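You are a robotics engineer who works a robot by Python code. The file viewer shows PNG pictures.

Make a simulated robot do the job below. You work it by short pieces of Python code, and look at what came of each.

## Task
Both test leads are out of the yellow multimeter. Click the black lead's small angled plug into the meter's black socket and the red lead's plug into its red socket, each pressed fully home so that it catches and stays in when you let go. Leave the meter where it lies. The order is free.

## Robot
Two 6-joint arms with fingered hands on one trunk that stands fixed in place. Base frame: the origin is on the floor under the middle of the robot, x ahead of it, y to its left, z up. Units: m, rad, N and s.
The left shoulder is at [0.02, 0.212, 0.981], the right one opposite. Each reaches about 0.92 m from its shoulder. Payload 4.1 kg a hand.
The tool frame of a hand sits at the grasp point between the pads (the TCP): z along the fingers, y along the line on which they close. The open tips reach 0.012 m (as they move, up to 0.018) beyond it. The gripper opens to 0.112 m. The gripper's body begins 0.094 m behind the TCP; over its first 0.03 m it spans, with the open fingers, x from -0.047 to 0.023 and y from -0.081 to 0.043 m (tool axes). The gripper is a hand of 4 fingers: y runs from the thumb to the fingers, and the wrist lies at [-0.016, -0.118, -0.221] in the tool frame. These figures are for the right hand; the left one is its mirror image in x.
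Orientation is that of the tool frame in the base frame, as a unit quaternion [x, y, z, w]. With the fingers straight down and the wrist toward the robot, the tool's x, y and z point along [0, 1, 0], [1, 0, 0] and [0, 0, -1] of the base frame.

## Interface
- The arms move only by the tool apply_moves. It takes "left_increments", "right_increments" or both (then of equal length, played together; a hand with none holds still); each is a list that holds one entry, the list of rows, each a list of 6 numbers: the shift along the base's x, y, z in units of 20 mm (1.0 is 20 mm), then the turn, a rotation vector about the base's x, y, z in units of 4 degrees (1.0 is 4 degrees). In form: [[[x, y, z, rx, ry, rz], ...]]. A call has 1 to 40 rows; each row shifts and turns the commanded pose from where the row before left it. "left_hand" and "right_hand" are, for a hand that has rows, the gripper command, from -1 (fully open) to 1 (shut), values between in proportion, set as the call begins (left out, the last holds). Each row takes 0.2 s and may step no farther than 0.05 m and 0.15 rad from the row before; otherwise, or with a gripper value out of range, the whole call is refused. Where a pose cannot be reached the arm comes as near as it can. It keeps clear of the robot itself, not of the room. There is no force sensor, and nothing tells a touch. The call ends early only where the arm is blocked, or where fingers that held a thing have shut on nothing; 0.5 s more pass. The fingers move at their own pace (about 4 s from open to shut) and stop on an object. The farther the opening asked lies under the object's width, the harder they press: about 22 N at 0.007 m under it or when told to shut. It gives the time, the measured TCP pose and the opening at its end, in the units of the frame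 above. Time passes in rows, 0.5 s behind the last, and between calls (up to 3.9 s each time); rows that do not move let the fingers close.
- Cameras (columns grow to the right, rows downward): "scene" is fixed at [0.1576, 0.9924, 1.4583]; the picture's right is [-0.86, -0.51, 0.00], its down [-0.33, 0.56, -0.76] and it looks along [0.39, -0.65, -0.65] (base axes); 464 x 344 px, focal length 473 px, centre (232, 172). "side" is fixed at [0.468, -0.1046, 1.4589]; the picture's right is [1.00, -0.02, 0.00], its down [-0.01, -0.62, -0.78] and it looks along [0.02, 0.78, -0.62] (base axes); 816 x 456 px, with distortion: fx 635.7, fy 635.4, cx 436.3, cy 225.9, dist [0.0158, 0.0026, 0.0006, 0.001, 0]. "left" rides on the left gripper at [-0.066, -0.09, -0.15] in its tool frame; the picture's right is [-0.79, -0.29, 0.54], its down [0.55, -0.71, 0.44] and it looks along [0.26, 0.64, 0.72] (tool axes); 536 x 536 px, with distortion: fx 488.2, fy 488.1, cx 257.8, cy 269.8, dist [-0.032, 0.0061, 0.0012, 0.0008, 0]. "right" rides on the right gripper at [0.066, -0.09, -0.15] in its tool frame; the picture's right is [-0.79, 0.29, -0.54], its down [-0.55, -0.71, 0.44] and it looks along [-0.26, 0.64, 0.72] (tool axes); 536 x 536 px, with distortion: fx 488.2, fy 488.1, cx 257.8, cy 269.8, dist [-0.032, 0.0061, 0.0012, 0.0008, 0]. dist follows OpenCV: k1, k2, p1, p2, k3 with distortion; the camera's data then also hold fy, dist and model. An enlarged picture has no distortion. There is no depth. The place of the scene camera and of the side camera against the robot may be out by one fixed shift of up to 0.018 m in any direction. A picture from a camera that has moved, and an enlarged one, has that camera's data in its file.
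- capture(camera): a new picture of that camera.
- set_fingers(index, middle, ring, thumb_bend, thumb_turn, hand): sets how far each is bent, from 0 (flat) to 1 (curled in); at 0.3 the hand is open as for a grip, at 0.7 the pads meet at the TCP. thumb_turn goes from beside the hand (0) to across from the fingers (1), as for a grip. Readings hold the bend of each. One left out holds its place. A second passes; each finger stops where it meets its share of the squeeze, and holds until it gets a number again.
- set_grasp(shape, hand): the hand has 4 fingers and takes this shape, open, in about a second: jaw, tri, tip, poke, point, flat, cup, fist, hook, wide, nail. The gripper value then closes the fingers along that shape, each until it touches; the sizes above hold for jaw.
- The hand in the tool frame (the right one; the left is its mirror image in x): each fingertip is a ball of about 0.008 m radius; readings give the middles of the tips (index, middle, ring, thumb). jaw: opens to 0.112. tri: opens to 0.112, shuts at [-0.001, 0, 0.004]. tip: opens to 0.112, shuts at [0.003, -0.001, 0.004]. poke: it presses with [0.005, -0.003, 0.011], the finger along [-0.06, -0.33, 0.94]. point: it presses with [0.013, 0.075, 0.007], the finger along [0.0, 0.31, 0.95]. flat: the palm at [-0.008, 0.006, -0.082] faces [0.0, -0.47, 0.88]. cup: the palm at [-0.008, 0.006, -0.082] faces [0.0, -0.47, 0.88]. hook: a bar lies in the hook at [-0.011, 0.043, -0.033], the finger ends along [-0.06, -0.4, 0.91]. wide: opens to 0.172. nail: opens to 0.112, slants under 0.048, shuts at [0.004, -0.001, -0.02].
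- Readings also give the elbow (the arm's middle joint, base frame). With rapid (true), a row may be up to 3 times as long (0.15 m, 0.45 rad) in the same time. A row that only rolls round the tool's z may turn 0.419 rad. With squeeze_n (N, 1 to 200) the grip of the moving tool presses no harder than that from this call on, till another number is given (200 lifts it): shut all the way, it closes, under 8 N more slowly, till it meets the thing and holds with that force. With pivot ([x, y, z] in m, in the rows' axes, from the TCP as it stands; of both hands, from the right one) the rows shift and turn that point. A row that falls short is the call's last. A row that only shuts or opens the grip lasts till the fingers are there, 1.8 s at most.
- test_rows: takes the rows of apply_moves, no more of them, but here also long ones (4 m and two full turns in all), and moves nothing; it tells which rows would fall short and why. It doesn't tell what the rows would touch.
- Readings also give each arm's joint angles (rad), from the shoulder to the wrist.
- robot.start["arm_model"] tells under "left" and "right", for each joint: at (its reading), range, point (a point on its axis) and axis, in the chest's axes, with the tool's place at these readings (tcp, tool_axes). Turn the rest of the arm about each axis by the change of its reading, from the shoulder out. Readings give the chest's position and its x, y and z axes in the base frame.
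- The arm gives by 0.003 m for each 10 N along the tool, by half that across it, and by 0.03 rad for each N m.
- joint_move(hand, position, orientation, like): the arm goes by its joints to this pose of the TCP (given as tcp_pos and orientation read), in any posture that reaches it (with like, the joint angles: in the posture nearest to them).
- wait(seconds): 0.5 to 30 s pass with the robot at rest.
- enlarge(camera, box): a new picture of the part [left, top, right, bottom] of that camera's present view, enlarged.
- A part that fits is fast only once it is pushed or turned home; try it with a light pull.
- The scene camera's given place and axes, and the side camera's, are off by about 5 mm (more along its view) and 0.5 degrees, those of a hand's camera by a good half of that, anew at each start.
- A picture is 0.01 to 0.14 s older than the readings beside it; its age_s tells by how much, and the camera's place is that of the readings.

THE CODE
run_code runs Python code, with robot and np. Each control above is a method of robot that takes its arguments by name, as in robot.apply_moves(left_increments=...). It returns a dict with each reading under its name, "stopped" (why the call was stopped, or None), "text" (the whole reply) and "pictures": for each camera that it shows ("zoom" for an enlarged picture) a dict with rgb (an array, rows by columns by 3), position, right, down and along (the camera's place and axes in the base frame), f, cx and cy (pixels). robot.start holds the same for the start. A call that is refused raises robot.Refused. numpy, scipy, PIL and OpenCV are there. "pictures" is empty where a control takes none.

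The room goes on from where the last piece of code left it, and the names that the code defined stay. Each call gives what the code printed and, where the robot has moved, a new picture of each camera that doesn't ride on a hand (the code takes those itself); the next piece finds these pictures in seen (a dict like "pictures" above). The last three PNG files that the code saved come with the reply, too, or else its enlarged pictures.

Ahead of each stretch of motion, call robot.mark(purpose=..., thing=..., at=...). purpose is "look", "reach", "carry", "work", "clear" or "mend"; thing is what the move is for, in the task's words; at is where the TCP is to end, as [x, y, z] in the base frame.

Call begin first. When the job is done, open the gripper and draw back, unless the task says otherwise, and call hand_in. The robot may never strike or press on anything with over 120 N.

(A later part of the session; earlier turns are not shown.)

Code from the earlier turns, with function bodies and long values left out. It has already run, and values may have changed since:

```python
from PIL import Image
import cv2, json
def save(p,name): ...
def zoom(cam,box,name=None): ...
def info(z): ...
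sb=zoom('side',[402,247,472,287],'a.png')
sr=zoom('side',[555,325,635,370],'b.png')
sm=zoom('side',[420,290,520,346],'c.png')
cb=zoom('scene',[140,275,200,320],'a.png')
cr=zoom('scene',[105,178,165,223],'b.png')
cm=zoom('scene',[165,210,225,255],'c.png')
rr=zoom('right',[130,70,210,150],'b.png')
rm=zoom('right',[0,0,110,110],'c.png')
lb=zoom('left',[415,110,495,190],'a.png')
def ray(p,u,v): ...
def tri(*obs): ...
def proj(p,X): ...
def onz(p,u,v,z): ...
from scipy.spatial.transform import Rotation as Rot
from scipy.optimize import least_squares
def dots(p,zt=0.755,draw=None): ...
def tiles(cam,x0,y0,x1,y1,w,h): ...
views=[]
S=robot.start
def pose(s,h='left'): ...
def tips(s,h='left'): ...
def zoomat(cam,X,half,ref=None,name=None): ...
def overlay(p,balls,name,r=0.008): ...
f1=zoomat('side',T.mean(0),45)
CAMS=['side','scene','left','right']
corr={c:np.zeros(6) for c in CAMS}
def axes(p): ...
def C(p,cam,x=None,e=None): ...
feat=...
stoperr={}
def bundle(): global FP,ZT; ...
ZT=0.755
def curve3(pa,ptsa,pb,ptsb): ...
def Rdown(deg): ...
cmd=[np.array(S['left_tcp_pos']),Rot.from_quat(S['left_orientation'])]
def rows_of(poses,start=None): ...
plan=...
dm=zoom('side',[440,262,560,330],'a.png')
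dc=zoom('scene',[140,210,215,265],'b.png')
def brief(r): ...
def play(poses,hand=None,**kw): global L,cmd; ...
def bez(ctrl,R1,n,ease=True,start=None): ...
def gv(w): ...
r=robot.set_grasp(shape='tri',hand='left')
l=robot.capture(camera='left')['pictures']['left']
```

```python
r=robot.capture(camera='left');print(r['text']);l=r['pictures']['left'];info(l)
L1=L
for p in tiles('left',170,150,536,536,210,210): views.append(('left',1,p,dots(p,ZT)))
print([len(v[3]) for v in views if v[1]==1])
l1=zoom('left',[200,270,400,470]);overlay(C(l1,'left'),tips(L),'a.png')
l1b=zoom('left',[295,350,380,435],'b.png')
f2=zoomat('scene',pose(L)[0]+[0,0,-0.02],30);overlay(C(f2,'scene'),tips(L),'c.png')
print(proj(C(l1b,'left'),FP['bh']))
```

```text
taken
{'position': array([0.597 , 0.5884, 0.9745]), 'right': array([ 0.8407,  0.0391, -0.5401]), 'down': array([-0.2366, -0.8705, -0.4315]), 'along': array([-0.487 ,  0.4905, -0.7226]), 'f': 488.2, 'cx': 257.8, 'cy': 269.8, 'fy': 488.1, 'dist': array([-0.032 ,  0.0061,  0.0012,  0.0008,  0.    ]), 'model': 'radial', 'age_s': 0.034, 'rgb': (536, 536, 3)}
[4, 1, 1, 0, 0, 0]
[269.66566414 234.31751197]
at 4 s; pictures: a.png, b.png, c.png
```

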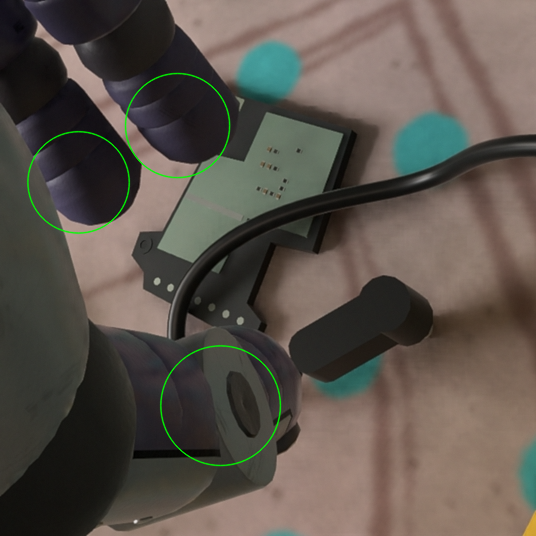

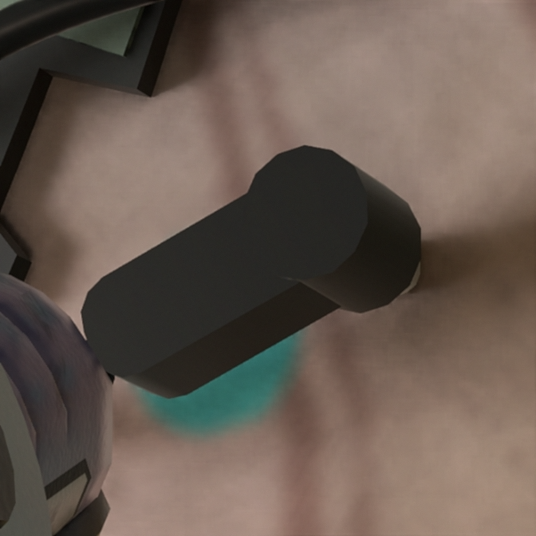

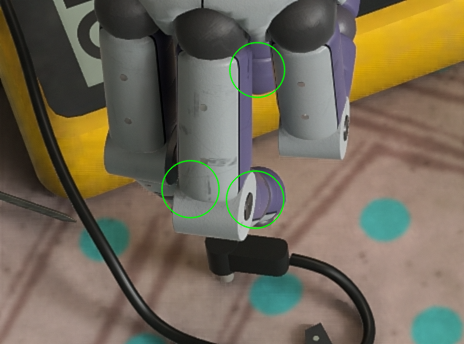

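```python
import inspect
def dots(p,zt=0.755):
    im=cv2.GaussianBlur(p['rgb'].astype(np.float32),(0,0),1.2)
    s=((im[...,1]+im[...,2])/2-im[...,0])/(im.sum(2)/3+5)
    m=(s>0.25).astype(np.uint8)
    cs,_=cv2.findContours(m,cv2.RETR_EXTERNAL,cv2.CHAIN_APPROX_NONE)
    out=[];H,W=m.shape
    for c in cs:
        c=c[:,0,:].astype(float)
        if len(c)<25 or len(c)>900: continue
        if c[:,0].min()<2 or c[:,1].min()<2 or c[:,0].max()>W-3 or c[:,1].max()>H-3: continue
        P=np.array([onz(p,u+.5,v+.5,zt)[:2] for u,v in c[::max(1,len(c)//60)]])
        (cx,cy),(a,b),an=cv2.fitEllipse((P*1000).astype(np.float32))
        an=np.radians(an);Q=(P*1000-[cx,cy])@np.array([[np.cos(an),-np.sin(an)],[np.sin(an),np.cos(an)]])/[a/2,b/2]
        e=np.linalg.norm(Q,axis=1).std()
        if 10<min(a,b) and max(a,b)<22 and max(a,b)/min(a,b)<1.45 and e<0.04:
            uv=proj(p,[cx/1000,cy/1000,zt]);out.append((uv[0],uv[1],cx/1000,cy/1000,(a+b)/4000,e))
    return out
views=[(c,k,p,dots(p,0.753)) for c,k,p,d in views];print([(v[0][:2],v[1],len(v[3])) for v in views])
feat['bh'].append(('left',1,l1b,307,212))
def bundle(sp=0.0011,sr_=0.002):
    global ZT,FP,DOT
    pts=[];obs=[]
    for cam,k,p,d in views:
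        for e in d:
            X=onz(C(p,cam),e[0],e[1],ZT)[:2]
            j=[i for i,q in enumerate(pts) if np.linalg.norm(q-X)<0.009]
            if not j: pts.append(X);j=[len(pts)-1]
            if not any(o[0]==cam and o[1]==k and o[5]==j[0] for o in obs): obs.append((cam,k,p,e[0],e[1],j[0]))
    grp={}
    for o in obs: grp.setdefault(o[5],[]).append(o)
    grp=[g for g in grp.values() if len(g)>1]
    ks=sorted({v[1] for v in views if v[0]=='left'}|{o[1] for f in feat.values() for o in f if o[0]=='left'})
    def pre(o):
        p=o[2];return (CAMS.index(o[0]),ks.index(o[1]) if o[0]=='left' else -1,axes(p),np.array(p['position']),np.array([(o[3]-p['cx'])/p['f'],(o[4]-p['cy'])/p['f'],1]))
    G=[[pre(o) for o in g] for g in grp];F={n:[pre(o) for o in f] for n,f in feat.items()}
    def res(x,out=None):
        cs=x[:24].reshape(4,6);zt=x[24];sh=x[25:28];es=x[28:].reshape(-1,6)
        Rc=Rot.from_rotvec(cs[:,3:]).as_matrix();Re=Rot.from_rotvec(es[:,3:]).as_matrix()
        def rr_(o):
            ci,ki,M,pos,d=o;pos=pos+M@cs[ci,:3];d=M@Rc[ci]@d
            if ki>=0: pos=pos+es[ki,:3];d=Re[ki]@d
            return pos,d/np.linalg.norm(d)
        r=[]
        for g in G:
            P=[]
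            for o in g:
                a,d=rr_(o);P.append((a+d*(zt-a[2])/d[2])[:2])
            P=np.array(P);r+=list(((P-P.mean(0))/0.0002).ravel())
        for n,f in F.items():
            rs=[rr_(o) for o in f];A=sum(np.eye(3)-np.outer(d,d) for a,d in rs);b=sum((np.eye(3)-np.outer(d,d))@a for a,d in rs)
            X=np.linalg.solve(A,b)
            if out is not None: out[n]=X
            for a,d in rs: w=X-a;r+=list((w-d*(w@d))/0.00012)
        if out is not None: out['rms']=np.sqrt(np.mean(np.square(r)));out['med']=np.median(np.abs(r))
        for i,c in enumerate(CAMS):
            if i<2: r+=list((cs[i,:3]-axes(S['pictures'][c]).T@sh)/0.004)+list(cs[i,3:]/0.007)
            else: r+=list(cs[i,:3]/0.0025)+list(cs[i,3:]/0.004)
        r+=list(sh/0.008)+list((es[:,:3]/sp).ravel())+list((es[:,3:]/sr_).ravel())
        return np.array(r)
    x0=np.r_[np.concatenate([corr[c] for c in CAMS]),ZT,np.zeros(3),np.concatenate([stoperr.get(k,np.zeros(6)) for k in ks])]
    s=least_squares(res,x0,x_scale=0.001,loss='soft_l1',f_scale=2,max_nfev=40)
    for i,c in enumerate(CAMS): corr[c]=s.x[6*i:6*i+6];print(c,(corr[c]*1000).round(1))
    for i,k in enumerate(ks): stoperr[k]=s.x[28+6*i:34+6*i];print('stop',k,(stoperr[k]*1000).round(1))
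    ZT=s.x[24];FP={};res(s.x,FP);print('zt',ZT,'n',len(G));print({k:np.round(v,4) for k,v in FP.items()})
bundle()
overlay(C(f1,'side'),tips(S),'a.png')
f3=zoomat('side',pose(L)[0]+[0,0,-0.02],28);overlay(C(f3,'side'),tips(L),'b.png')
overlay(C(l1,'left',e=stoperr[1]),cmd[0]+cmd[1].apply(L['left_fingertips']),'c.png')
# nominal camera mount in tool frame
p0,R0=pose(S);pl=S['pictures']['left']
print(R0.inv().apply(pl['position']-p0),R0.inv().as_matrix()@axes(pl))
p0,R0=pose(S,'right');pl=S['pictures']['right']
print(R0.inv().apply(pl['position']-p0),R0.inv().as_matrix()@axes(pl))
print(L['text'])
```

```text
[('si', 0, 15), ('si', 0, 8), ('si', 0, 3), ('si', 0, 14), ('si', 0, 10), ('si', 0, 8), ('si', 0, 22), ('si', 0, 8), ('si', 0, 4), ('sc', 0, 2), ('sc', 0, 6), ('sc', 0, 6), ('sc', 0, 8), ('sc', 0, 8), ('sc', 0, 7), ('sc', 0, 2), ('sc', 0, 6), ('sc', 0, 7), ('le', 0, 5), ('le', 0, 7), ('le', 0, 1), ('le', 0, 4), ('le', 0, 4), ('le', 0, 1), ('ri', 0, 8), ('ri', 0, 6), ('ri', 0, 8), ('ri', 0, 5), ('le', 1, 3), ('le', 1, 1), ('le', 1, 1), ('le', 1, 0), ('le', 1, 0), ('le', 1, 0)]
side [-1.7  3.  10.6 -0.4  2.5 -2.5]
scene [-6.3 10.4 -2.2  7.3  4.1 -4.8]
left [-1.9  3.  -2.   0.2  1.9 -0.9]
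right [ 1.8 -0.9  2.9 -4.1  0.  -2.6]
stop 0 [-0.4 -0.1 -0.4 -0.9  0.1 -0.3]
stop 1 [-0.2 -0.2  0.6  0.4  0.3  0.2]
zt 0.749847759583942 n 32
{'bh': array([0.5067, 0.6512, 0.768 ]), 'rh': array([0.7008, 0.4712, 0.7678]), 'rs': array([0.5298, 0.5015, 0.7923]), 'bs': array([0.5031, 0.5195, 0.7923]), 'rms': np.float64(0.4552), 'med': np.float64(0.2686)}
[-0.06722269 -0.08941207 -0.15084671] [[-0.79224968  0.55275815  0.25845477]
 [-0.28557146 -0.71018236  0.64349822]
 [ 0.53924891  0.43600395  0.7204937 ]]
[ 0.06658105 -0.09082695 -0.1489    ] [[-0.79318609 -0.55197216 -0.25725972]
 [ 0.28612087 -0.71069607  0.6426865 ]
 [-0.53757853  0.43616262  0.72164499]]
time_s: 4.5
left_tcp_pos: [0.4996, 0.6436, 0.8248]
left_orientation: [-0.196, 0.981, -0.002, -0.001]
left_grip_width: 0.0284
left_shape: tri
left_bend: [0.6, 0.6, 0.94, 0.6, 1.0]
left_fingertips: [[-0.0079, 0.0215, 0.0041], [0.011, 0.0226, 0.0037], [0.0271, -0.0211, -0.0452], [0.0005, -0.0215, 0.0035]]
left_joint angles: [0.447, 0.796, 0.0, 1.309, -1.098, 1.159, 2.112]
left_elbow: [0.2834, 0.4121, 1.1567]
right_tcp_pos: [0.4914, 0.1421, 1.0005]
right_orientation: [0.391, 0.92, 0.0, 0.0]
right_grip_width: 0.1117
right_shape: jaw
right_bend: [0.3, 0.3, 0.3, 0.3, 0.97]
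right_fingertips: [[0.0119, 0.0639, 0.0046], [-0.011, 0.0647, 0.0034], [-0.0335, 0.0641, -0.0004], [0.0, -0.0637, 0.002]]
right_joint angles: [-0.794, 0.661, 0.0, 1.625, -0.494, 0.496, 0.339]
right_elbow: [0.1983, -0.1328, 1.3]
left joints allow a turn about the tool's z of: [1.396, -0.524]
chest position: [-0.0001, 0.0016, 0.9799]
chest axes: [[1.0, 0.0, 0.0], [0.0, 1.0, 0.0], [0.0, 0.0, 1.0]]
at 4 s; pictures: a.png, b.png, c.png
```

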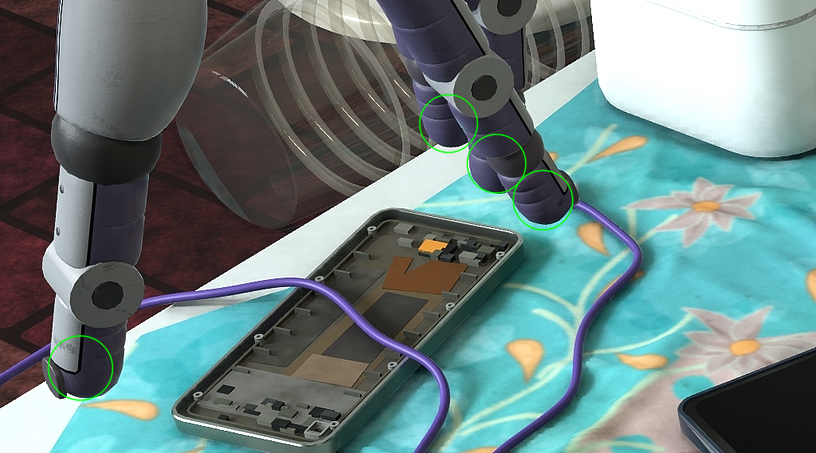

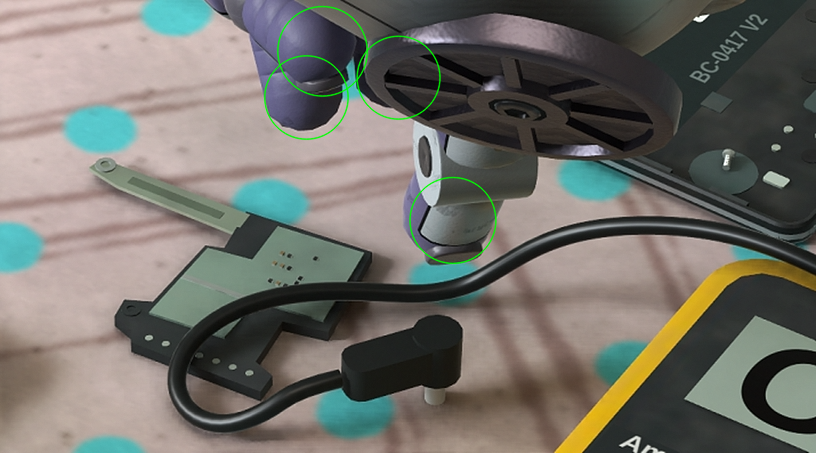

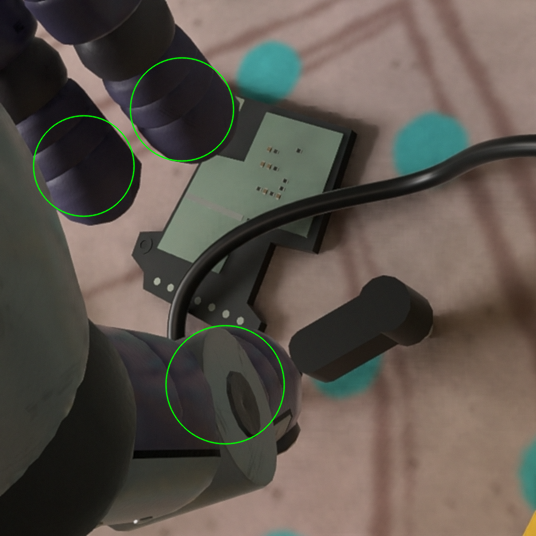

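```python
q=C(l1b,'left',e=stoperr[1]);H=FP['bh']
Rb=Rdown(112.5)
for uv in [(248,192),(253,176),(276,154),(305,145),(334,151),(358,172),(367,205),(360,245),(335,270),(303,279),(283,277),(150,368),(133,376),(115,375),(100,365),(85,335),(82,312),(88,291),(103,275)]:
    print(uv,(Rb.inv().apply(onz(q,*uv,H[2])-H)*1000).round(1))
def plugpts(hr=.0046,hh=.011,bw=.0038,bl=.020,bh=.009,pl=.018):
    t=np.linspace(0,2*np.pi,40);c=np.c_[np.cos(t),np.sin(t),0*t]
    body=np.array([[.0026,bw,0],[bl-.002,bw,0],[bl,bw-.002,0],[bl,-bw+.002,0],[bl-.002,-bw,0],[.0026,-bw,0]])
    return [c*hr,c*hr+[0,0,hh],c*.002+[0,0,pl],body,body+[0,0,bh]]
def drawplug(p,H,R,name,extra=(),gamma=0.6,**kw):
    im=(255*(p['rgb']/255.)**gamma).astype(np.uint8)
    for P in [H+R.apply(P) for P in plugpts(**kw)]+list(extra):
        uv=np.array([proj(p,X)-0.5 for X in P]);cv2.polylines(im,[(uv*16).astype(np.int32)],False,(0,255,0),1,cv2.LINE_AA,4)
    Image.fromarray(im).save(name)
drawplug(q,H,Rb,'a.png');drawplug(C(sb,'side'),H,Rb,'b.png');drawplug(C(cb,'scene'),H,Rb,'c.png')
```

```text
(248, 192) [3.5 3.7 0. ]
(253, 176) [2.6 4.6 0. ]
(276, 154) [0.3 5.2 0. ]
(305, 145) [-2.   4.7  0. ]
(334, 151) [-3.9  3.1  0. ]
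(358, 172) [-4.8  0.7  0. ]
(367, 205) [-4.4 -1.9  0. ]
(360, 245) [-2.6 -4.3  0. ]
(335, 270) [-0.1 -5.   0. ]
(303, 279) [ 2.4 -4.3  0. ]
(283, 277) [ 3.7 -3.4  0. ]
(150, 368) [16.  -4.4  0. ]
(133, 376) [17.5 -4.3  0. ]
(115, 375) [18.8 -3.5  0. ]
(100, 365) [19.6 -2.2  0. ]
(85, 335) [19.9  0.5  0. ]
(82, 312) [19.4  2.2  0. ]
(88, 291) [18.3  3.4  0. ]
(103, 275) [16.7  3.9  0. ]
at 4 s; pictures: a.png, b.png, c.png
```

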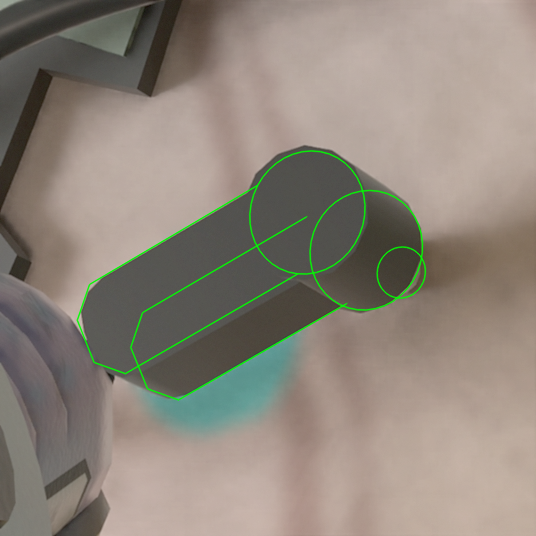

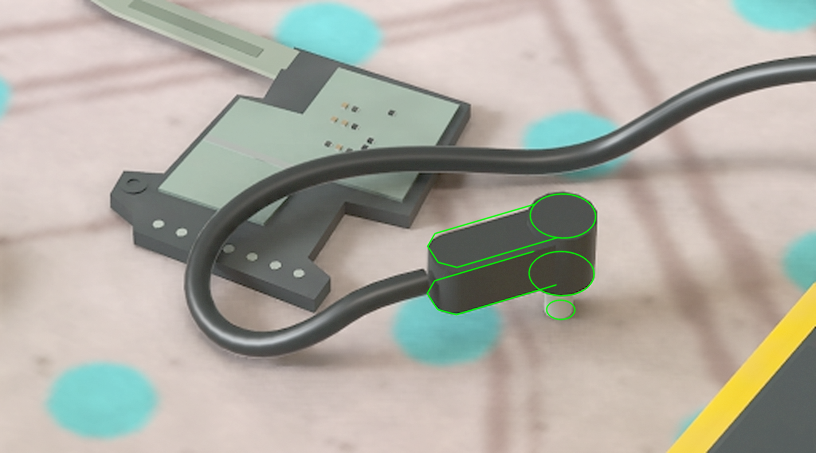

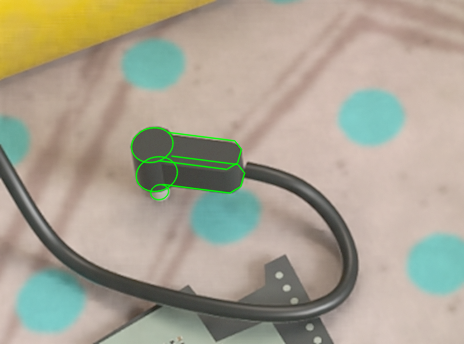

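```python
a=onz(C(dm,'side'),296,0,0.782);b=onz(C(dm,'side'),0,330,0.782);n=np.array([-(a-b)[1],(a-b)[0]]);n/=np.linalg.norm(n)
clr=(np.array([0.5278,0.6157])-b[:2])@n;print(a,b,clr)
assert clr>0.002
off=np.array([0.001,-0.0005,0])
g=H+Rb.apply([0.0062,0,0]);print(g)
play(bez([[*(g-off)[:2],0.80],g-off],Rb,6),hand=gv(0.018))
l2=zoom('left',[220,280,400,460],'a.png');info(l2)
s2=zoomat('side',H,22,name='b.png');c2=zoomat('scene',H,25,name='c.png')
```

```text
[0.55707959 0.64453647 0.782     ] [0.48484247 0.53909993 0.782     ] 0.00785607517061311
[0.50092755 0.64887069 0.76800828]
None t 6.2 pos [0.5008, 0.6497, 0.7683] q [-0.196, 0.981, -0.001, -0.002] w 0.0187 
 tips [[-0.0075, 0.0174, 0.0045], [0.0107, 0.0168, 0.0054], [0.0271, -0.0211, -0.0452], [-0.0001, -0.0166, 0.0033]] [0.64, 0.63, 0.94, 0.63, 1.0]
 err mm [0.9 0.3 0.3] deg [-0.16  0.2   0.1 ]
{'position': array([0.5978, 0.5929, 0.9176]), 'right': array([ 0.8407,  0.0369, -0.5402]), 'down': array([-0.239 , -0.8699, -0.4315]), 'along': array([-0.4859,  0.4919, -0.7225]), 'f': 1445.4, 'cx': 112.5, 'cy': -30.3, 'age_s': 0.023, 'rgb': (536, 536, 3)}
at 6 s; pictures: scene, side, a.png, b.png, c.png
```

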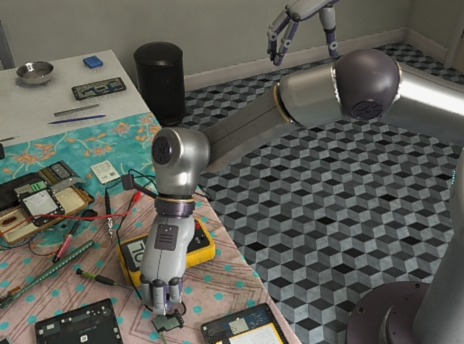

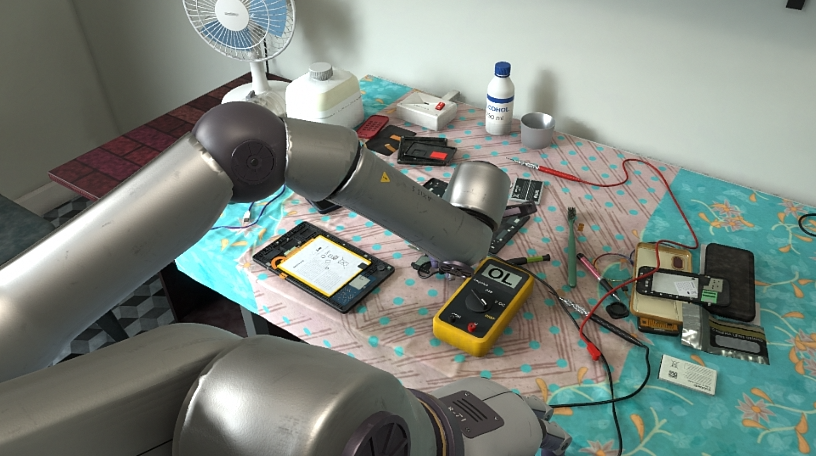

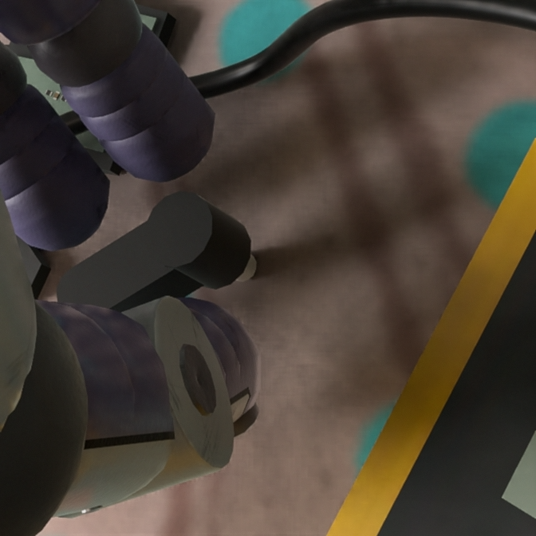

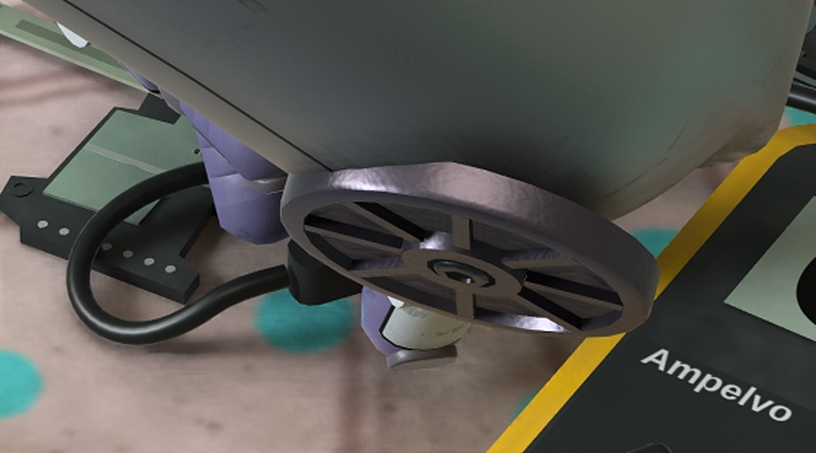

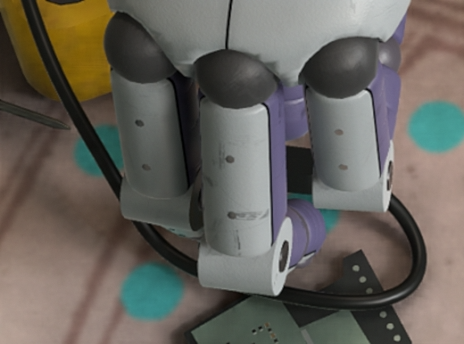

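```python
feat['bh'].append(('left',2,l2,180,228))
views.append(('left',2,(p:=zoom('left',[200,100,536,436])),dots(p,ZT)))
views.append(('left',2,(p:=zoom('left',[200,0,536,336])),dots(p,ZT)))
print([len(v[3]) for v in views if v[1]==2])
bundle();H=FP['bh']
def ballc(p,X,r=0.008):
    t=np.linspace(0,2*np.pi,40);d=X-p['position'];d/=np.linalg.norm(d);a=np.cross(d,p['down']);a/=np.linalg.norm(a);b=np.cross(d,a)
    return X+r*(np.outer(np.cos(t),a)+np.outer(np.sin(t),b))
q=C(l2,'left',e=stoperr[2]);T=tips(L)[[0,1,3]]
drawplug(q,H,Rb,'a.png',[ballc(q,X) for X in T]);q=C(s2,'side');drawplug(q,H,Rb,'b.png',[ballc(q,X) for X in T]);q=C(c2,'scene');drawplug(q,H,Rb,'c.png',[ballc(q,X) for X in T])
print((Rb.inv().apply(T-H)*1000).round(1))
```

```text
[2, 3]
side [-1.8  3.3 10.  -0.4  2.4 -2.6]
scene [-6.1 10.7 -2.7  7.2  3.9 -4.8]
left [-1.8  3.1 -2.4  0.4  1.3 -1. ]
right [ 1.7 -0.5  2.9 -4.1  0.  -2.7]
stop 0 [-0.5 -0.  -0.7 -1.3  0.4 -0.2]
stop 1 [-0.3  0.1  0.1  0.1  0.   0.1]
stop 2 [ 0.2 -0.3  1.   0.9  0.6  0.1]
zt 0.7492709010824027 n 32
{'bh': array([0.5066, 0.6514, 0.7675]), 'rh': array([0.7009, 0.4712, 0.7672]), 'rs': array([0.5298, 0.5015, 0.7918]), 'bs': array([0.503 , 0.5195, 0.7918]), 'rms': np.float64(0.4497), 'med': np.float64(0.2608)}
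[[ -1.5  18.1   3.7]
 [ 16.7  17.5   4.5]
 [  5.9 -15.9   2.4]]
at 6 s; pictures: a.png, b.png, c.png
```

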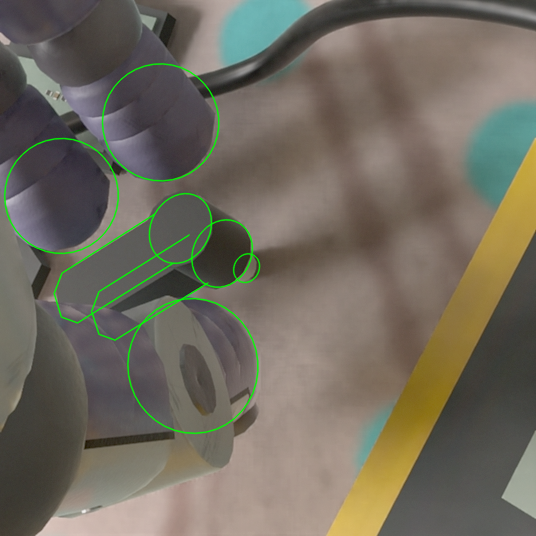

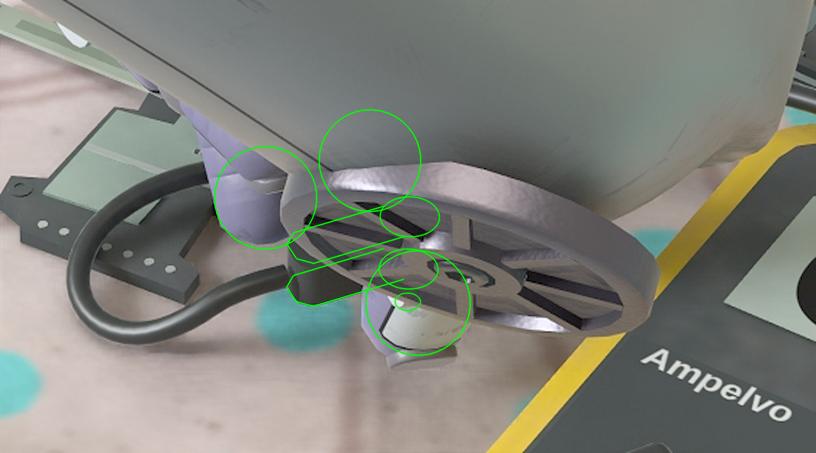

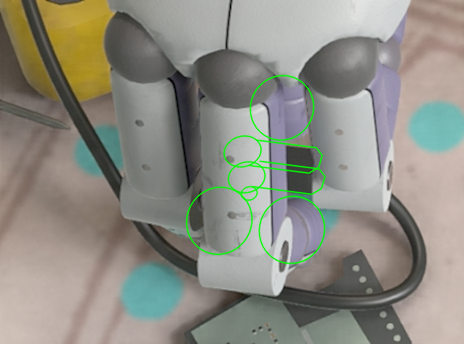

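```python
t=cmd[0]+Rb.apply([0,-0.0005,0.0008])
play([(t,Rb)]*4,hand=1,squeeze_n=20)
l3=zoom('left',[220,290,350,420],'a.png');info(l3)
s3=zoomat('side',H,22,name='b.png');c3=zoomat('scene',H,25,name='c.png')
```

```text
None t 8.2 pos [0.5016, 0.6484, 0.7662] q [-0.196, 0.981, -0.002, -0.001] w 0.004 
 tips [[-0.0073, 0.0093, 0.0041], [0.0101, 0.0066, 0.0035], [0.0273, -0.024, -0.0614], [-0.0007, -0.011, 0.0027]] [0.69, 0.71, 1.0, 0.67, 1.0]
 err mm [ 1.5 -0.5 -1. ] deg [-0.25  0.07  0.1 ]
{'position': array([0.5978, 0.5926, 0.9169]), 'right': array([ 0.8409,  0.0386, -0.5398]), 'down': array([-0.2373, -0.8701, -0.4319]), 'along': array([-0.4864,  0.4914, -0.7225]), 'f': 2006.4, 'cx': 155.8, 'cy': -83.1, 'age_s': 0.035, 'rgb': (536, 536, 3)}
at 8 s; pictures: scene, side, a.png, b.png, c.png
```

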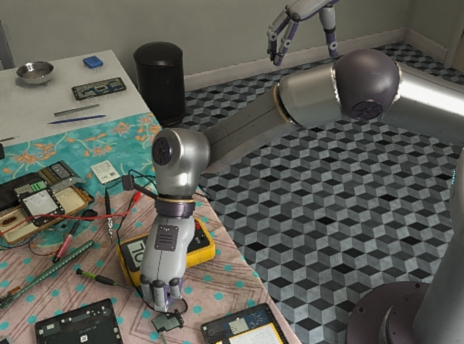

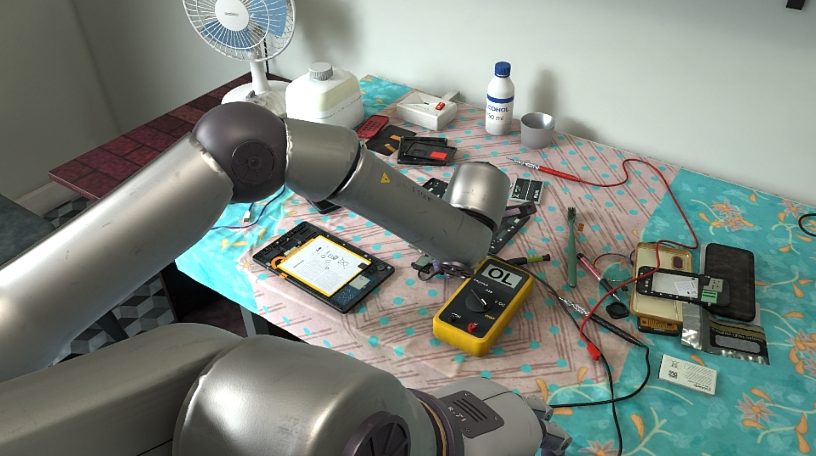

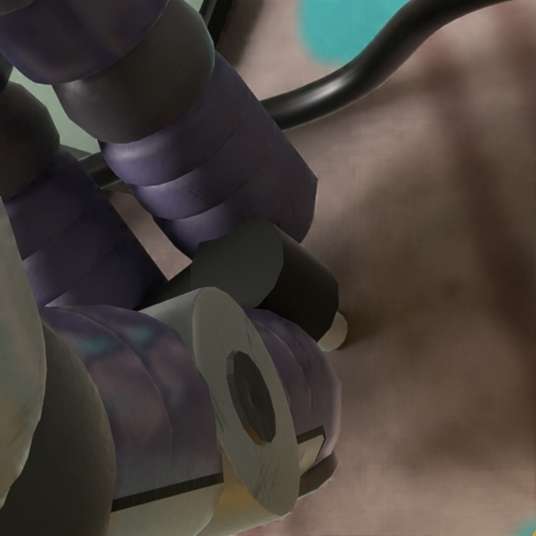

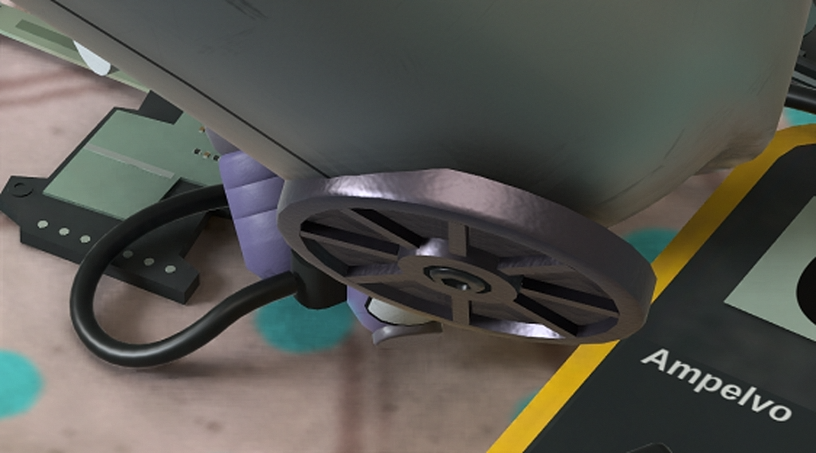

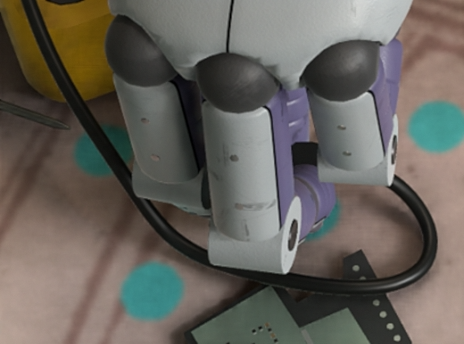

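```python
for box in ([200,100,536,436],[200,0,536,336]): views.append(('left',3,(p:=zoom('left',box)),dots(p,ZT)))
l3w=zoom('left',[300,300,536,536]);L3=L;cmd3=list(cmd)
Rs=Rdown(72)
tgt=FP['bs']+Rs.apply([0.0062,0.001,0])+[0,0,0.029]-off
robot.mark(purpose='carry',thing="black lead's plug",at=[float(v) for v in tgt])
play(bez([cmd[0]+[0,0,0.09],tgt+[0,0.02,0.06],tgt],Rs,14))
l4=zoom('left',[220,290,400,470],'a.png');info(l4)
s4=zoomat('side',FP['bs']+[0,0,0.012],25,name='b.png');c4=zoomat('scene',FP['bs']+[0,0,0.012],25,name='c.png')
```

```text
None t 11.4 pos [0.4976, 0.5209, 0.8191] q [0.157, 0.988, 0.001, -0.002] w 0.0048 
 tips [[-0.0073, 0.0093, 0.0041], [0.0101, 0.0066, 0.0035], [0.0277, -0.024, -0.0632], [0.0004, -0.0103, 0.0025]] [0.69, 0.7, 1.0, 0.67, 1.0]
 err mm [ 1.1 -1.9 -1.7] deg [ 0.15  0.21 -0.06]
{'position': array([0.533 , 0.4167, 0.9681]), 'right': array([ 0.6637, -0.5175, -0.5401]), 'down': array([-0.7463, -0.506 , -0.4324]), 'along': array([-0.0494,  0.6901, -0.722 ]), 'f': 1444.0, 'cx': 112.8, 'cy': -59.8, 'age_s': 0.027, 'rgb': (536, 536, 3)}
at 11 s; pictures: scene, side, a.png, b.png, c.png
```

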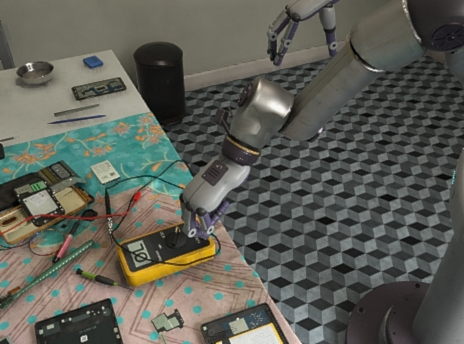

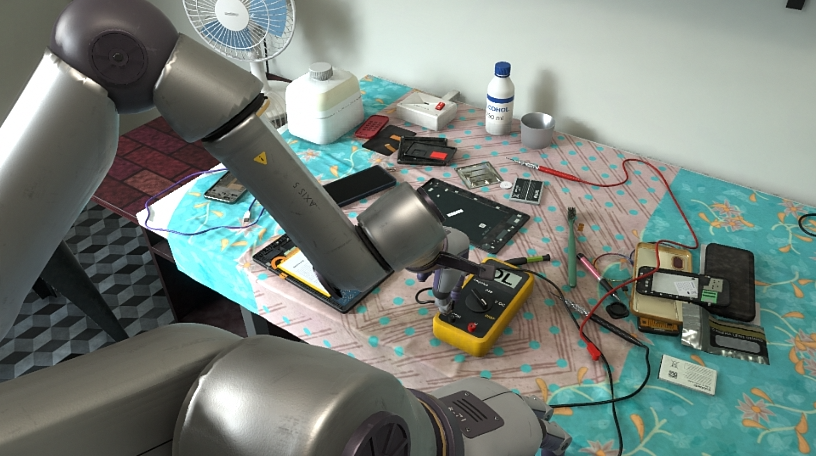

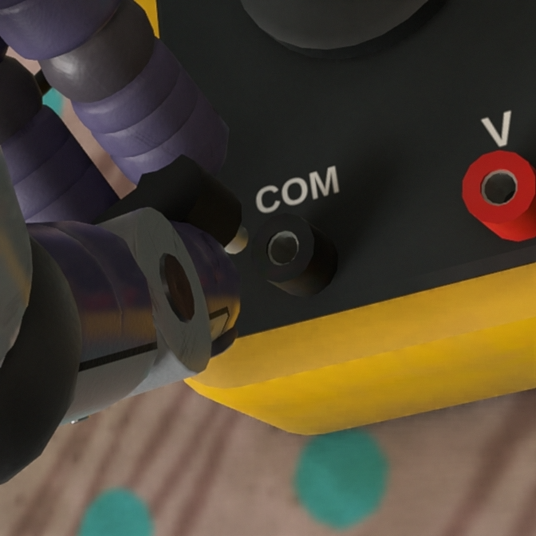

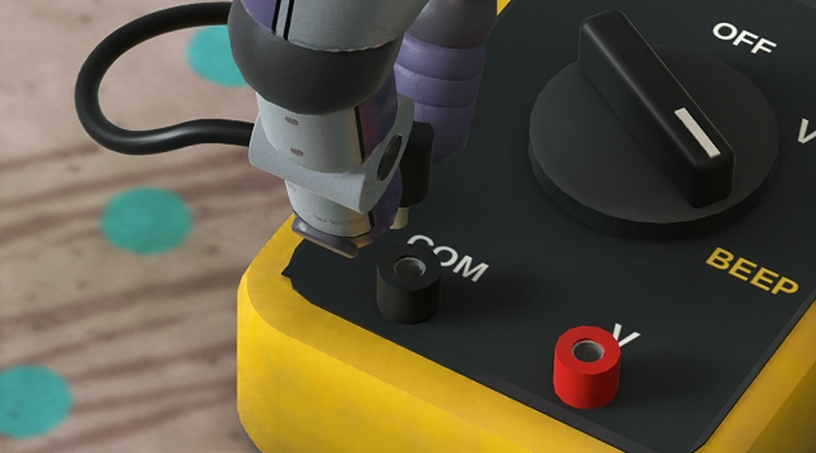

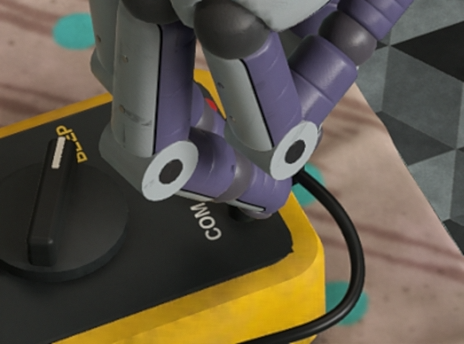

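```python
def bright(p,name,g=0.5): Image.fromarray((255*(p['rgb']/255.)**g).astype(np.uint8)).save(name)
l4b=zoom('left',[255,325,335,405]);bright(l4b,'a.png')
s4b=zoomat('side',FP['bs']+[0,0,0.013],16);bright(s4b,'b.png',0.6)
for box in ([200,200,536,536],[200,0,536,336],[0,200,336,536]): views.append(('left',4,(p:=zoom('left',box)),dots(p,ZT)))
views.append(('left',4,l4,dots(l4,ZT)))
print([(v[1],len(v[3])) for v in views if v[1]>=3])
l4w=zoom('left',[236,50,536,350],'c.png')
L4=L;cmd4=list(cmd)
```

```text
[(3, 2), (3, 4), (4, 4), (4, 8), (4, 3), (4, 1)]
at 11 s; pictures: a.png, b.png, c.png
```

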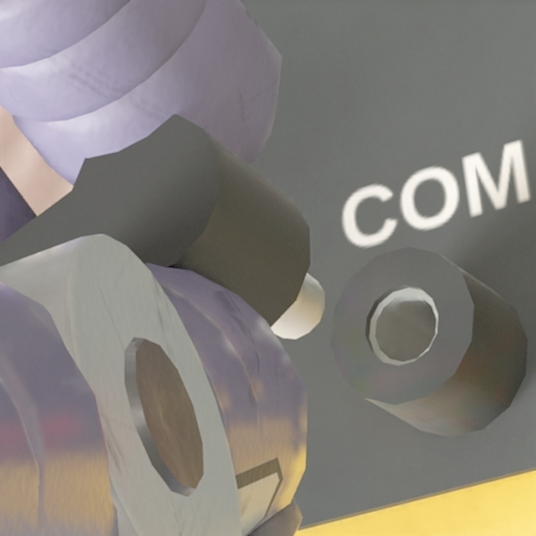

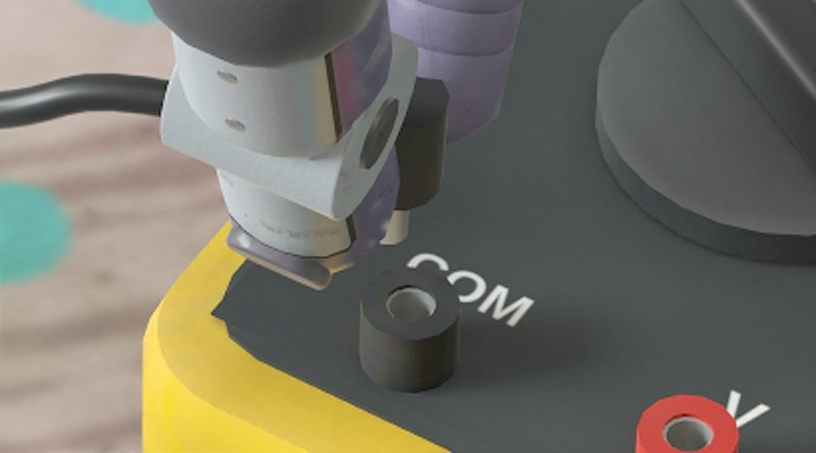

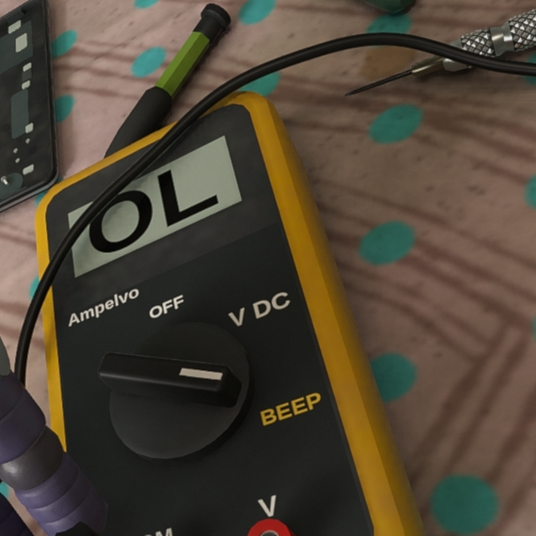

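```python
feat['bs']+=[('left',4,l4b,402.5,325),('side',0,s4b,411,304)]
feat['rs']+=[('left',4,l4,499,187.5),('side',0,s4b,687,434)]
feat['mk']=[('left',4,l4w,201,374),('side',0,dm,300.5,265),('scene',0,dc,224,127),('right',0,rm,176,116)]
bundle();H=FP['bh']
def rimres(obs,Ht,ax,dims):
    hr,hh,pr,pl=dims;r=[]
    for p,kind,uvs in obs:
        dz,rad={'top':(0,hr),'bot':(hh,hr),'pin':(pl,pr)}[kind];c=Ht+ax*dz
        for uv in uvs:
            o,d=ray(p,*uv);X=o+d*((c-o)@ax)/(d@ax);r.append(np.linalg.norm(X-c)-rad)
    return np.array(r)
def axis_of(a,b): v=np.array([a,b,-1.]);return v/np.linalg.norm(v)
q1=C(l1b,'left',e=stoperr[1]);q2=C(l2,'left',e=stoperr[2]);qs=C(sb,'side');qc=C(cb,'scene');q0=C(lb,'left',e=stoperr[0])
o0=[(q1,'top',[(253,176),(276,154),(305,145),(334,151),(358,172),(367,205),(360,245),(335,270),(303,279)]),(q1,'bot',[(410,203),(421,233),(417,268),(393,303),(361,313)]),
(q2,'top',[(168,197),(183,192),(198,196),(211,218),(207,245)]),(q2,'bot',[(246,226),(251,245),(247,268),(235,283),(218,289)]),(q2,'pin',[(256,260),(257,268),(252,277),(242,281)]),
(qs,'pin',[(544,309),(550,316),(560,319),(569,316),(573,308)]),(qs,'bot',[(593,276),(585,289),(562,296),(540,291)]),(qs,'top',[(562,192),(597,212),(533,200),(585,197)]),
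(qc,'top',[(132,143),(140,130),(155,127),(168,131)]),(qc,'bot',[(137,180),(146,190),(158,192)]),(qc,'pin',[(152,196),(161,201),(170,195)]),
(q0,'top',[(248,152),(258,132),(278,120),(300,118),(316,126),(321,142),(311,161),(290,174),(265,175)])]
s=least_squares(lambda x:rimres(o0,x[:3],axis_of(*x[3:5]),x[5:])*1e4,np.r_[H,0,0,.0048,.011,.002,.018]);print(s.x.round(5),np.std(s.fun))
dims=s.x[5:];H0=s.x[:3]
def fitplug(obs,H_):
    s=least_squares(lambda x:rimres(obs,x[:3]-axis_of(*x[3:5])*dims[3],axis_of(*x[3:5]),dims)*1e4,np.r_[H_-[0,0,dims[3]],0,0])
    sd=np.sqrt(np.diag(np.linalg.pinv(s.jac.T@s.jac)))*np.std(s.fun)
    print('pin tip',s.x[:3].round(5),'lean deg',np.degrees(s.x[3:]).round(1),'rms mm',(np.std(s.fun)/10).round(3),'sd',(sd[:3]*1000).round(2),np.degrees(sd[3:]).round(1));return s.x[:3],axis_of(*s.x[3:])
q4=C(l4b,'left',e=stoperr[4]);qs=C(s4b,'side')
o4=[(q4,'top',[(176,114),(203,129),(219,160),(217,200),(201,236),(170,265)]),(q4,'bot',[(296,202),(310,230),(309,270),(295,303),(271,326)]),(q4,'pin',[(322,288),(325,303),(319,322),(305,334),(290,339),(276,335)]),
(qs,'top',[(441,80),(448,95),(446,110)]),(qs,'bot',[(441,185),(434,199),(412,209)]),(qs,'pin',[(407,233),(402,242),(390,245),(382,243)])]
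tip4,ax4=fitplug(o4,FP['bs']+[0,0,0.028]);print('offset',(tip4-FP['bs'])*1000)
q3=C(l3,'left',e=stoperr[3])
def toCam(p,X): return axes(p).T@(X-p['position'])
def fromCam(p,x): return p['position']+axes(p)@x
t3=fromCam(q3,toCam(q4,tip4));print('tip at grasp',t3,proj(q3,t3),'orig',H0-[0,0,dims[3]])
o3=[(q3,'top',[(255,217),(272,226),(283,246),(281,272),(271,294)]),(q3,'bot',[(330,271),(339,290),(338,312),(330,330),(317,344)]),(q3,'pin',[(346,320),(348,330),(344,342),(335,349),(325,351)])]
fitplug(o3,H0);
```

```text
side [-1.   3.  10.  -0.7  2.1 -2.9]
scene [-5.9 10.8 -2.5  7.3  3.1 -5. ]
left [-1.5  3.2 -2.6  1.9  1.  -1.3]
right [ 2.3 -0.7  3.4 -3.9 -0.5 -2.9]
stop 0 [-0.3  0.3 -1.1 -1.6  0.9  0.6]
stop 1 [-0.3  0.2 -0.2 -0.4 -0.1  0.2]
stop 2 [ 0.1 -0.1  0.6  0.5  0.4  0. ]
stop 3 [ 0.1  0.2  0.4 -0.1  0.1 -1. ]
stop 4 [-0.2 -1.   0.5  1.6 -0.9  0. ]
zt 0.7491032658596842 n 39
{'bh': array([0.507 , 0.6515, 0.7673]), 'rh': array([0.7015, 0.4715, 0.767 ]), 'rs': array([0.5303, 0.5017, 0.7917]), 'bs': array([0.5037, 0.5196, 0.7916]), 'mk': array([0.5497, 0.5401, 0.7995]), 'rms': np.float64(0.4773), 'med': np.float64(0.3086)}
[ 0.50677  0.6514   0.7674  -0.00529  0.01835  0.00505  0.01062  0.00204
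  0.01809] 1.4433134502509548
pin tip [0.50129 0.51933 0.80246] lean deg [-2.3 -2.5] rms mm 0.068 sd [0.03 0.09 0.11] [0.1 0.1]
offset [-2.387297   -0.29135199 10.89288916]
tip at grasp [0.50673184 0.65064007 0.75092973] [325.56395869 332.23983852] orig [0.50677162 0.65140472 0.74930993]
pin tip [0.50574 0.65167 0.74816] lean deg [ 0.3 -2.7] rms mm 0.05 sd [0.64 0.44 1.24] [0.2 0.3]
at 11 s; pictures: none, as the robot has not moved
```

```python
def align(tip,ax,goal,gain=1.0):
    v=np.cross(ax,[0,0,-1.]);dR=Rot.from_rotvec(v*gain)
    tcp=cmd[0]+off
    return goal+dR.apply(tcp-tip)-off,dR*cmd[1]
t,Rt=align(tip4+[0,0.0001,0],ax4,FP['bs']+[0,0,0.002])
print(ax4,t-cmd[0])
play(bez([t+[0,0,0.004],t],Rt,4))
l5=zoom('left',[255,325,335,405]);bright(l5,'a.png')
s5=zoomat('side',FP['bs']+[0,0,0.008],16);bright(s5,'b.png',0.6)
c5=zoomat('scene',FP['bs']+[0,0,0.008],18);bright(c5,'c.png',0.6)
for box in ([200,200,536,536],[200,0,536,336],[0,200,336,536]): views.append(('left',5,(p:=zoom('left',box)),dots(p,ZT)))
print(proj(C(s5,'side'),FP['bs']))
```

```text
[-0.03939258 -0.04416452 -0.99824732] [ 0.00166613 -0.00061718 -0.00894781]
None t 12.5 pos [0.4987, 0.5218, 0.8129] q [0.156, 0.987, 0.026, 0.014] w 0.0048 
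 tips [[-0.0073, 0.0093, 0.0041], [0.0101, 0.0066, 0.0035], [0.0277, -0.024, -0.0632], [0.0004, -0.0103, 0.0025]] [0.69, 0.7, 1.0, 0.67, 1.0]
 err mm [ 0.6 -0.4  1.1] deg [0.16 0.2  0.04]
[402.20420821 262.1598451 ]
at 13 s; pictures: scene, side, a.png, b.png, c.png
```

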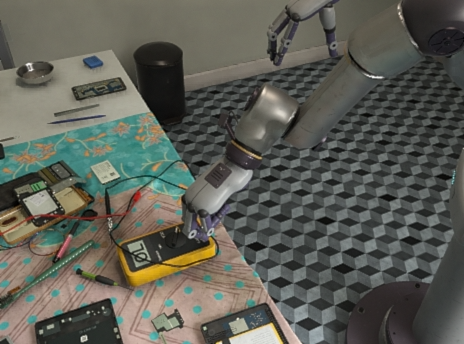

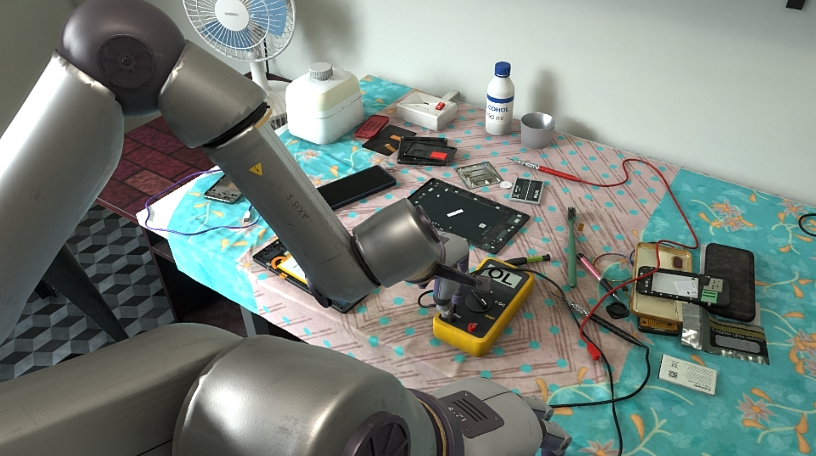

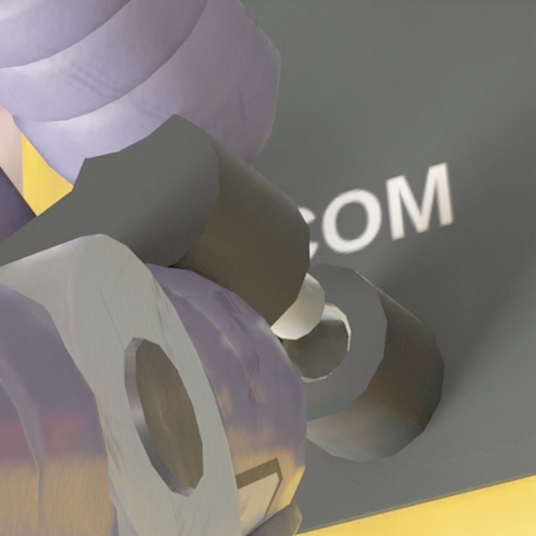

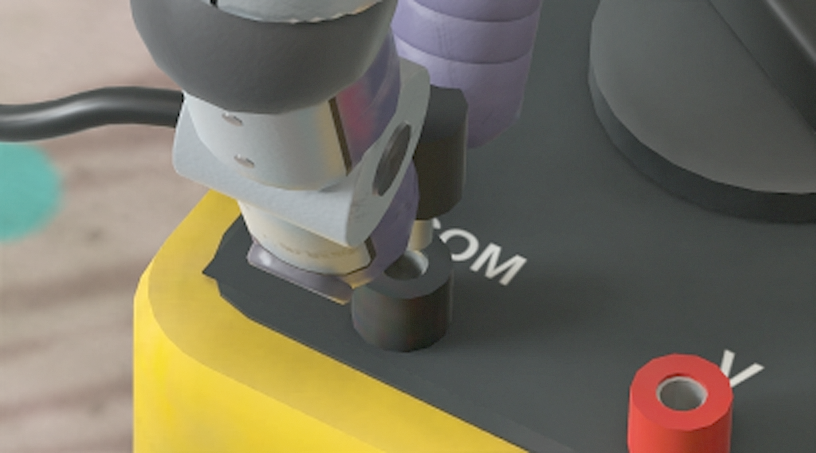

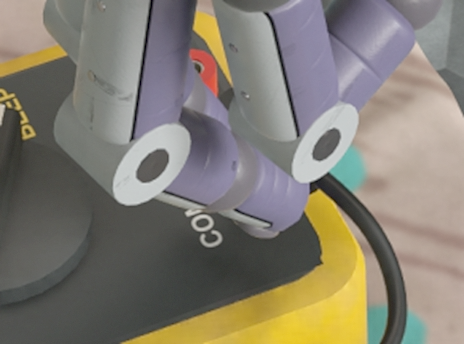

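```python
feat['bs']+=[('left',5,l5,314.5,340.5)]
feat['O']=[('left',4,l4b,430,199),('left',5,l5,351,221),('scene',0,cm,252,231)]
bundle()
q4=C(l4b,'left',e=stoperr[4]);q5=C(l5,'left',e=stoperr[5]);qs=C(s5,'side')
hb=[(k,u) for p,k,u in o4[:3]]
o4=[(q4,k,u) for k,u in hb]+[(C(s4b,'side'),k,u) for p,k,u in o4[3:]]
tip4,ax4=fitplug(o4,FP['bs']+[0,0,0.028])
o5=[(q5,k,u) for k,u in hb]+[(qs,'top',[(460,89),(468,103),(467,118)]),(qs,'bot',[(464,192),(457,206),(441,216),(424,219)]),(qs,'pin',[(432,237),(428,246),(417,251),(409,250)])]
tip5,ax5=fitplug(o5,FP['bs']+[0,0,0.02]);print('offset',(tip5-FP['bs'])*1000,'via 4',(fromCam(q5,toCam(q4,tip4))-FP['bs'])*1000)
```

```text
side [-1.   3.  10.1 -0.8  2.  -2.7]
scene [-5.7 11.1 -2.3  7.5  3.1 -4.7]
left [-1.6  3.3 -2.5  2.1  0.9 -1.3]
right [ 2.2 -0.6  3.3 -4.  -0.7 -2.7]
stop 0 [-0.4  0.3 -1.2 -1.8  1.1  0.4]
stop 1 [-0.3  0.2 -0.3 -0.5 -0.2  0.1]
stop 2 [ 0.1 -0.1  0.5  0.3  0.4 -0. ]
stop 3 [ 0.1  0.2  0.3 -0.2  0.1 -1. ]
stop 4 [-0.1 -1.   0.4  1.4 -0.6 -0. ]
stop 5 [-0.1  0.3  0.4  0.9 -0.6  0.4]
zt 0.7490376030895717 n 39
{'bh': array([0.5069, 0.6515, 0.7672]), 'rh': array([0.7013, 0.4714, 0.767 ]), 'rs': array([0.5302, 0.5017, 0.7916]), 'bs': array([0.5036, 0.5196, 0.7915]), 'mk': array([0.5495, 0.5401, 0.7994]), 'O': array([0.5097, 0.5289, 0.784 ]), 'rms': np.float64(0.5004), 'med': np.float64(0.2999)}
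pin tip [0.50119 0.51938 0.8023 ] lean deg [-2.3 -2.5] rms mm 0.071 sd [0.03 0.09 0.12] [0.1 0.1]
pin tip [0.50459 0.52009 0.79469] lean deg [-0.2 -0.2] rms mm 0.075 sd [0.04 0.13 0.15] [0.2 0.2]
offset [0.99754888 0.49447107 3.22208829] via 4 [1.13781875 0.01470101 3.92299027]
at 13 s; pictures: none, as the robot has not moved
```

```python
t=cmd[0]+[-0.00105,-0.0003,-0.0045]
robot.mark(purpose='work',thing="black lead's plug",at=[float(v) for v in t+off+[0,0,-0.007]])
play([(cmd[0]+[-0.00105,-0.0003,-0.001],cmd[1]),(t+[0,0,0.002],cmd[1]),(t,cmd[1])])
def look(X,box=[255,325,335,405]):
    a=zoom('left',box);bright(a,'a.png')
    b=zoomat('side',X+[0,0,0.008],16);bright(b,'b.png',0.6)
    c=zoomat('scene',X+[0,0,0.008],18);bright(c,'c.png',0.6)
    return a,b,c
BS=FP['bs'].copy()
l6,s6,c6=look(BS);print(s5['cx'],s5['cy'],s6['cx'],s6['cy'])
```

```text
None t 13.4 pos [0.4987, 0.5215, 0.8081] q [0.155, 0.987, 0.024, 0.016] w 0.0048 
 tips [[-0.0073, 0.0093, 0.0041], [0.0101, 0.0066, 0.0035], [0.0277, -0.024, -0.0632], [0.0004, -0.0103, 0.0025]] [0.69, 0.7, 1.0, 0.67, 1.0]
 err mm [ 1.6 -0.4  0.8] deg [-0.1   0.01  0.15]
178.6 -1021.8 178.6 -1021.8
at 13 s; pictures: scene, side, a.png, b.png, c.png
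```

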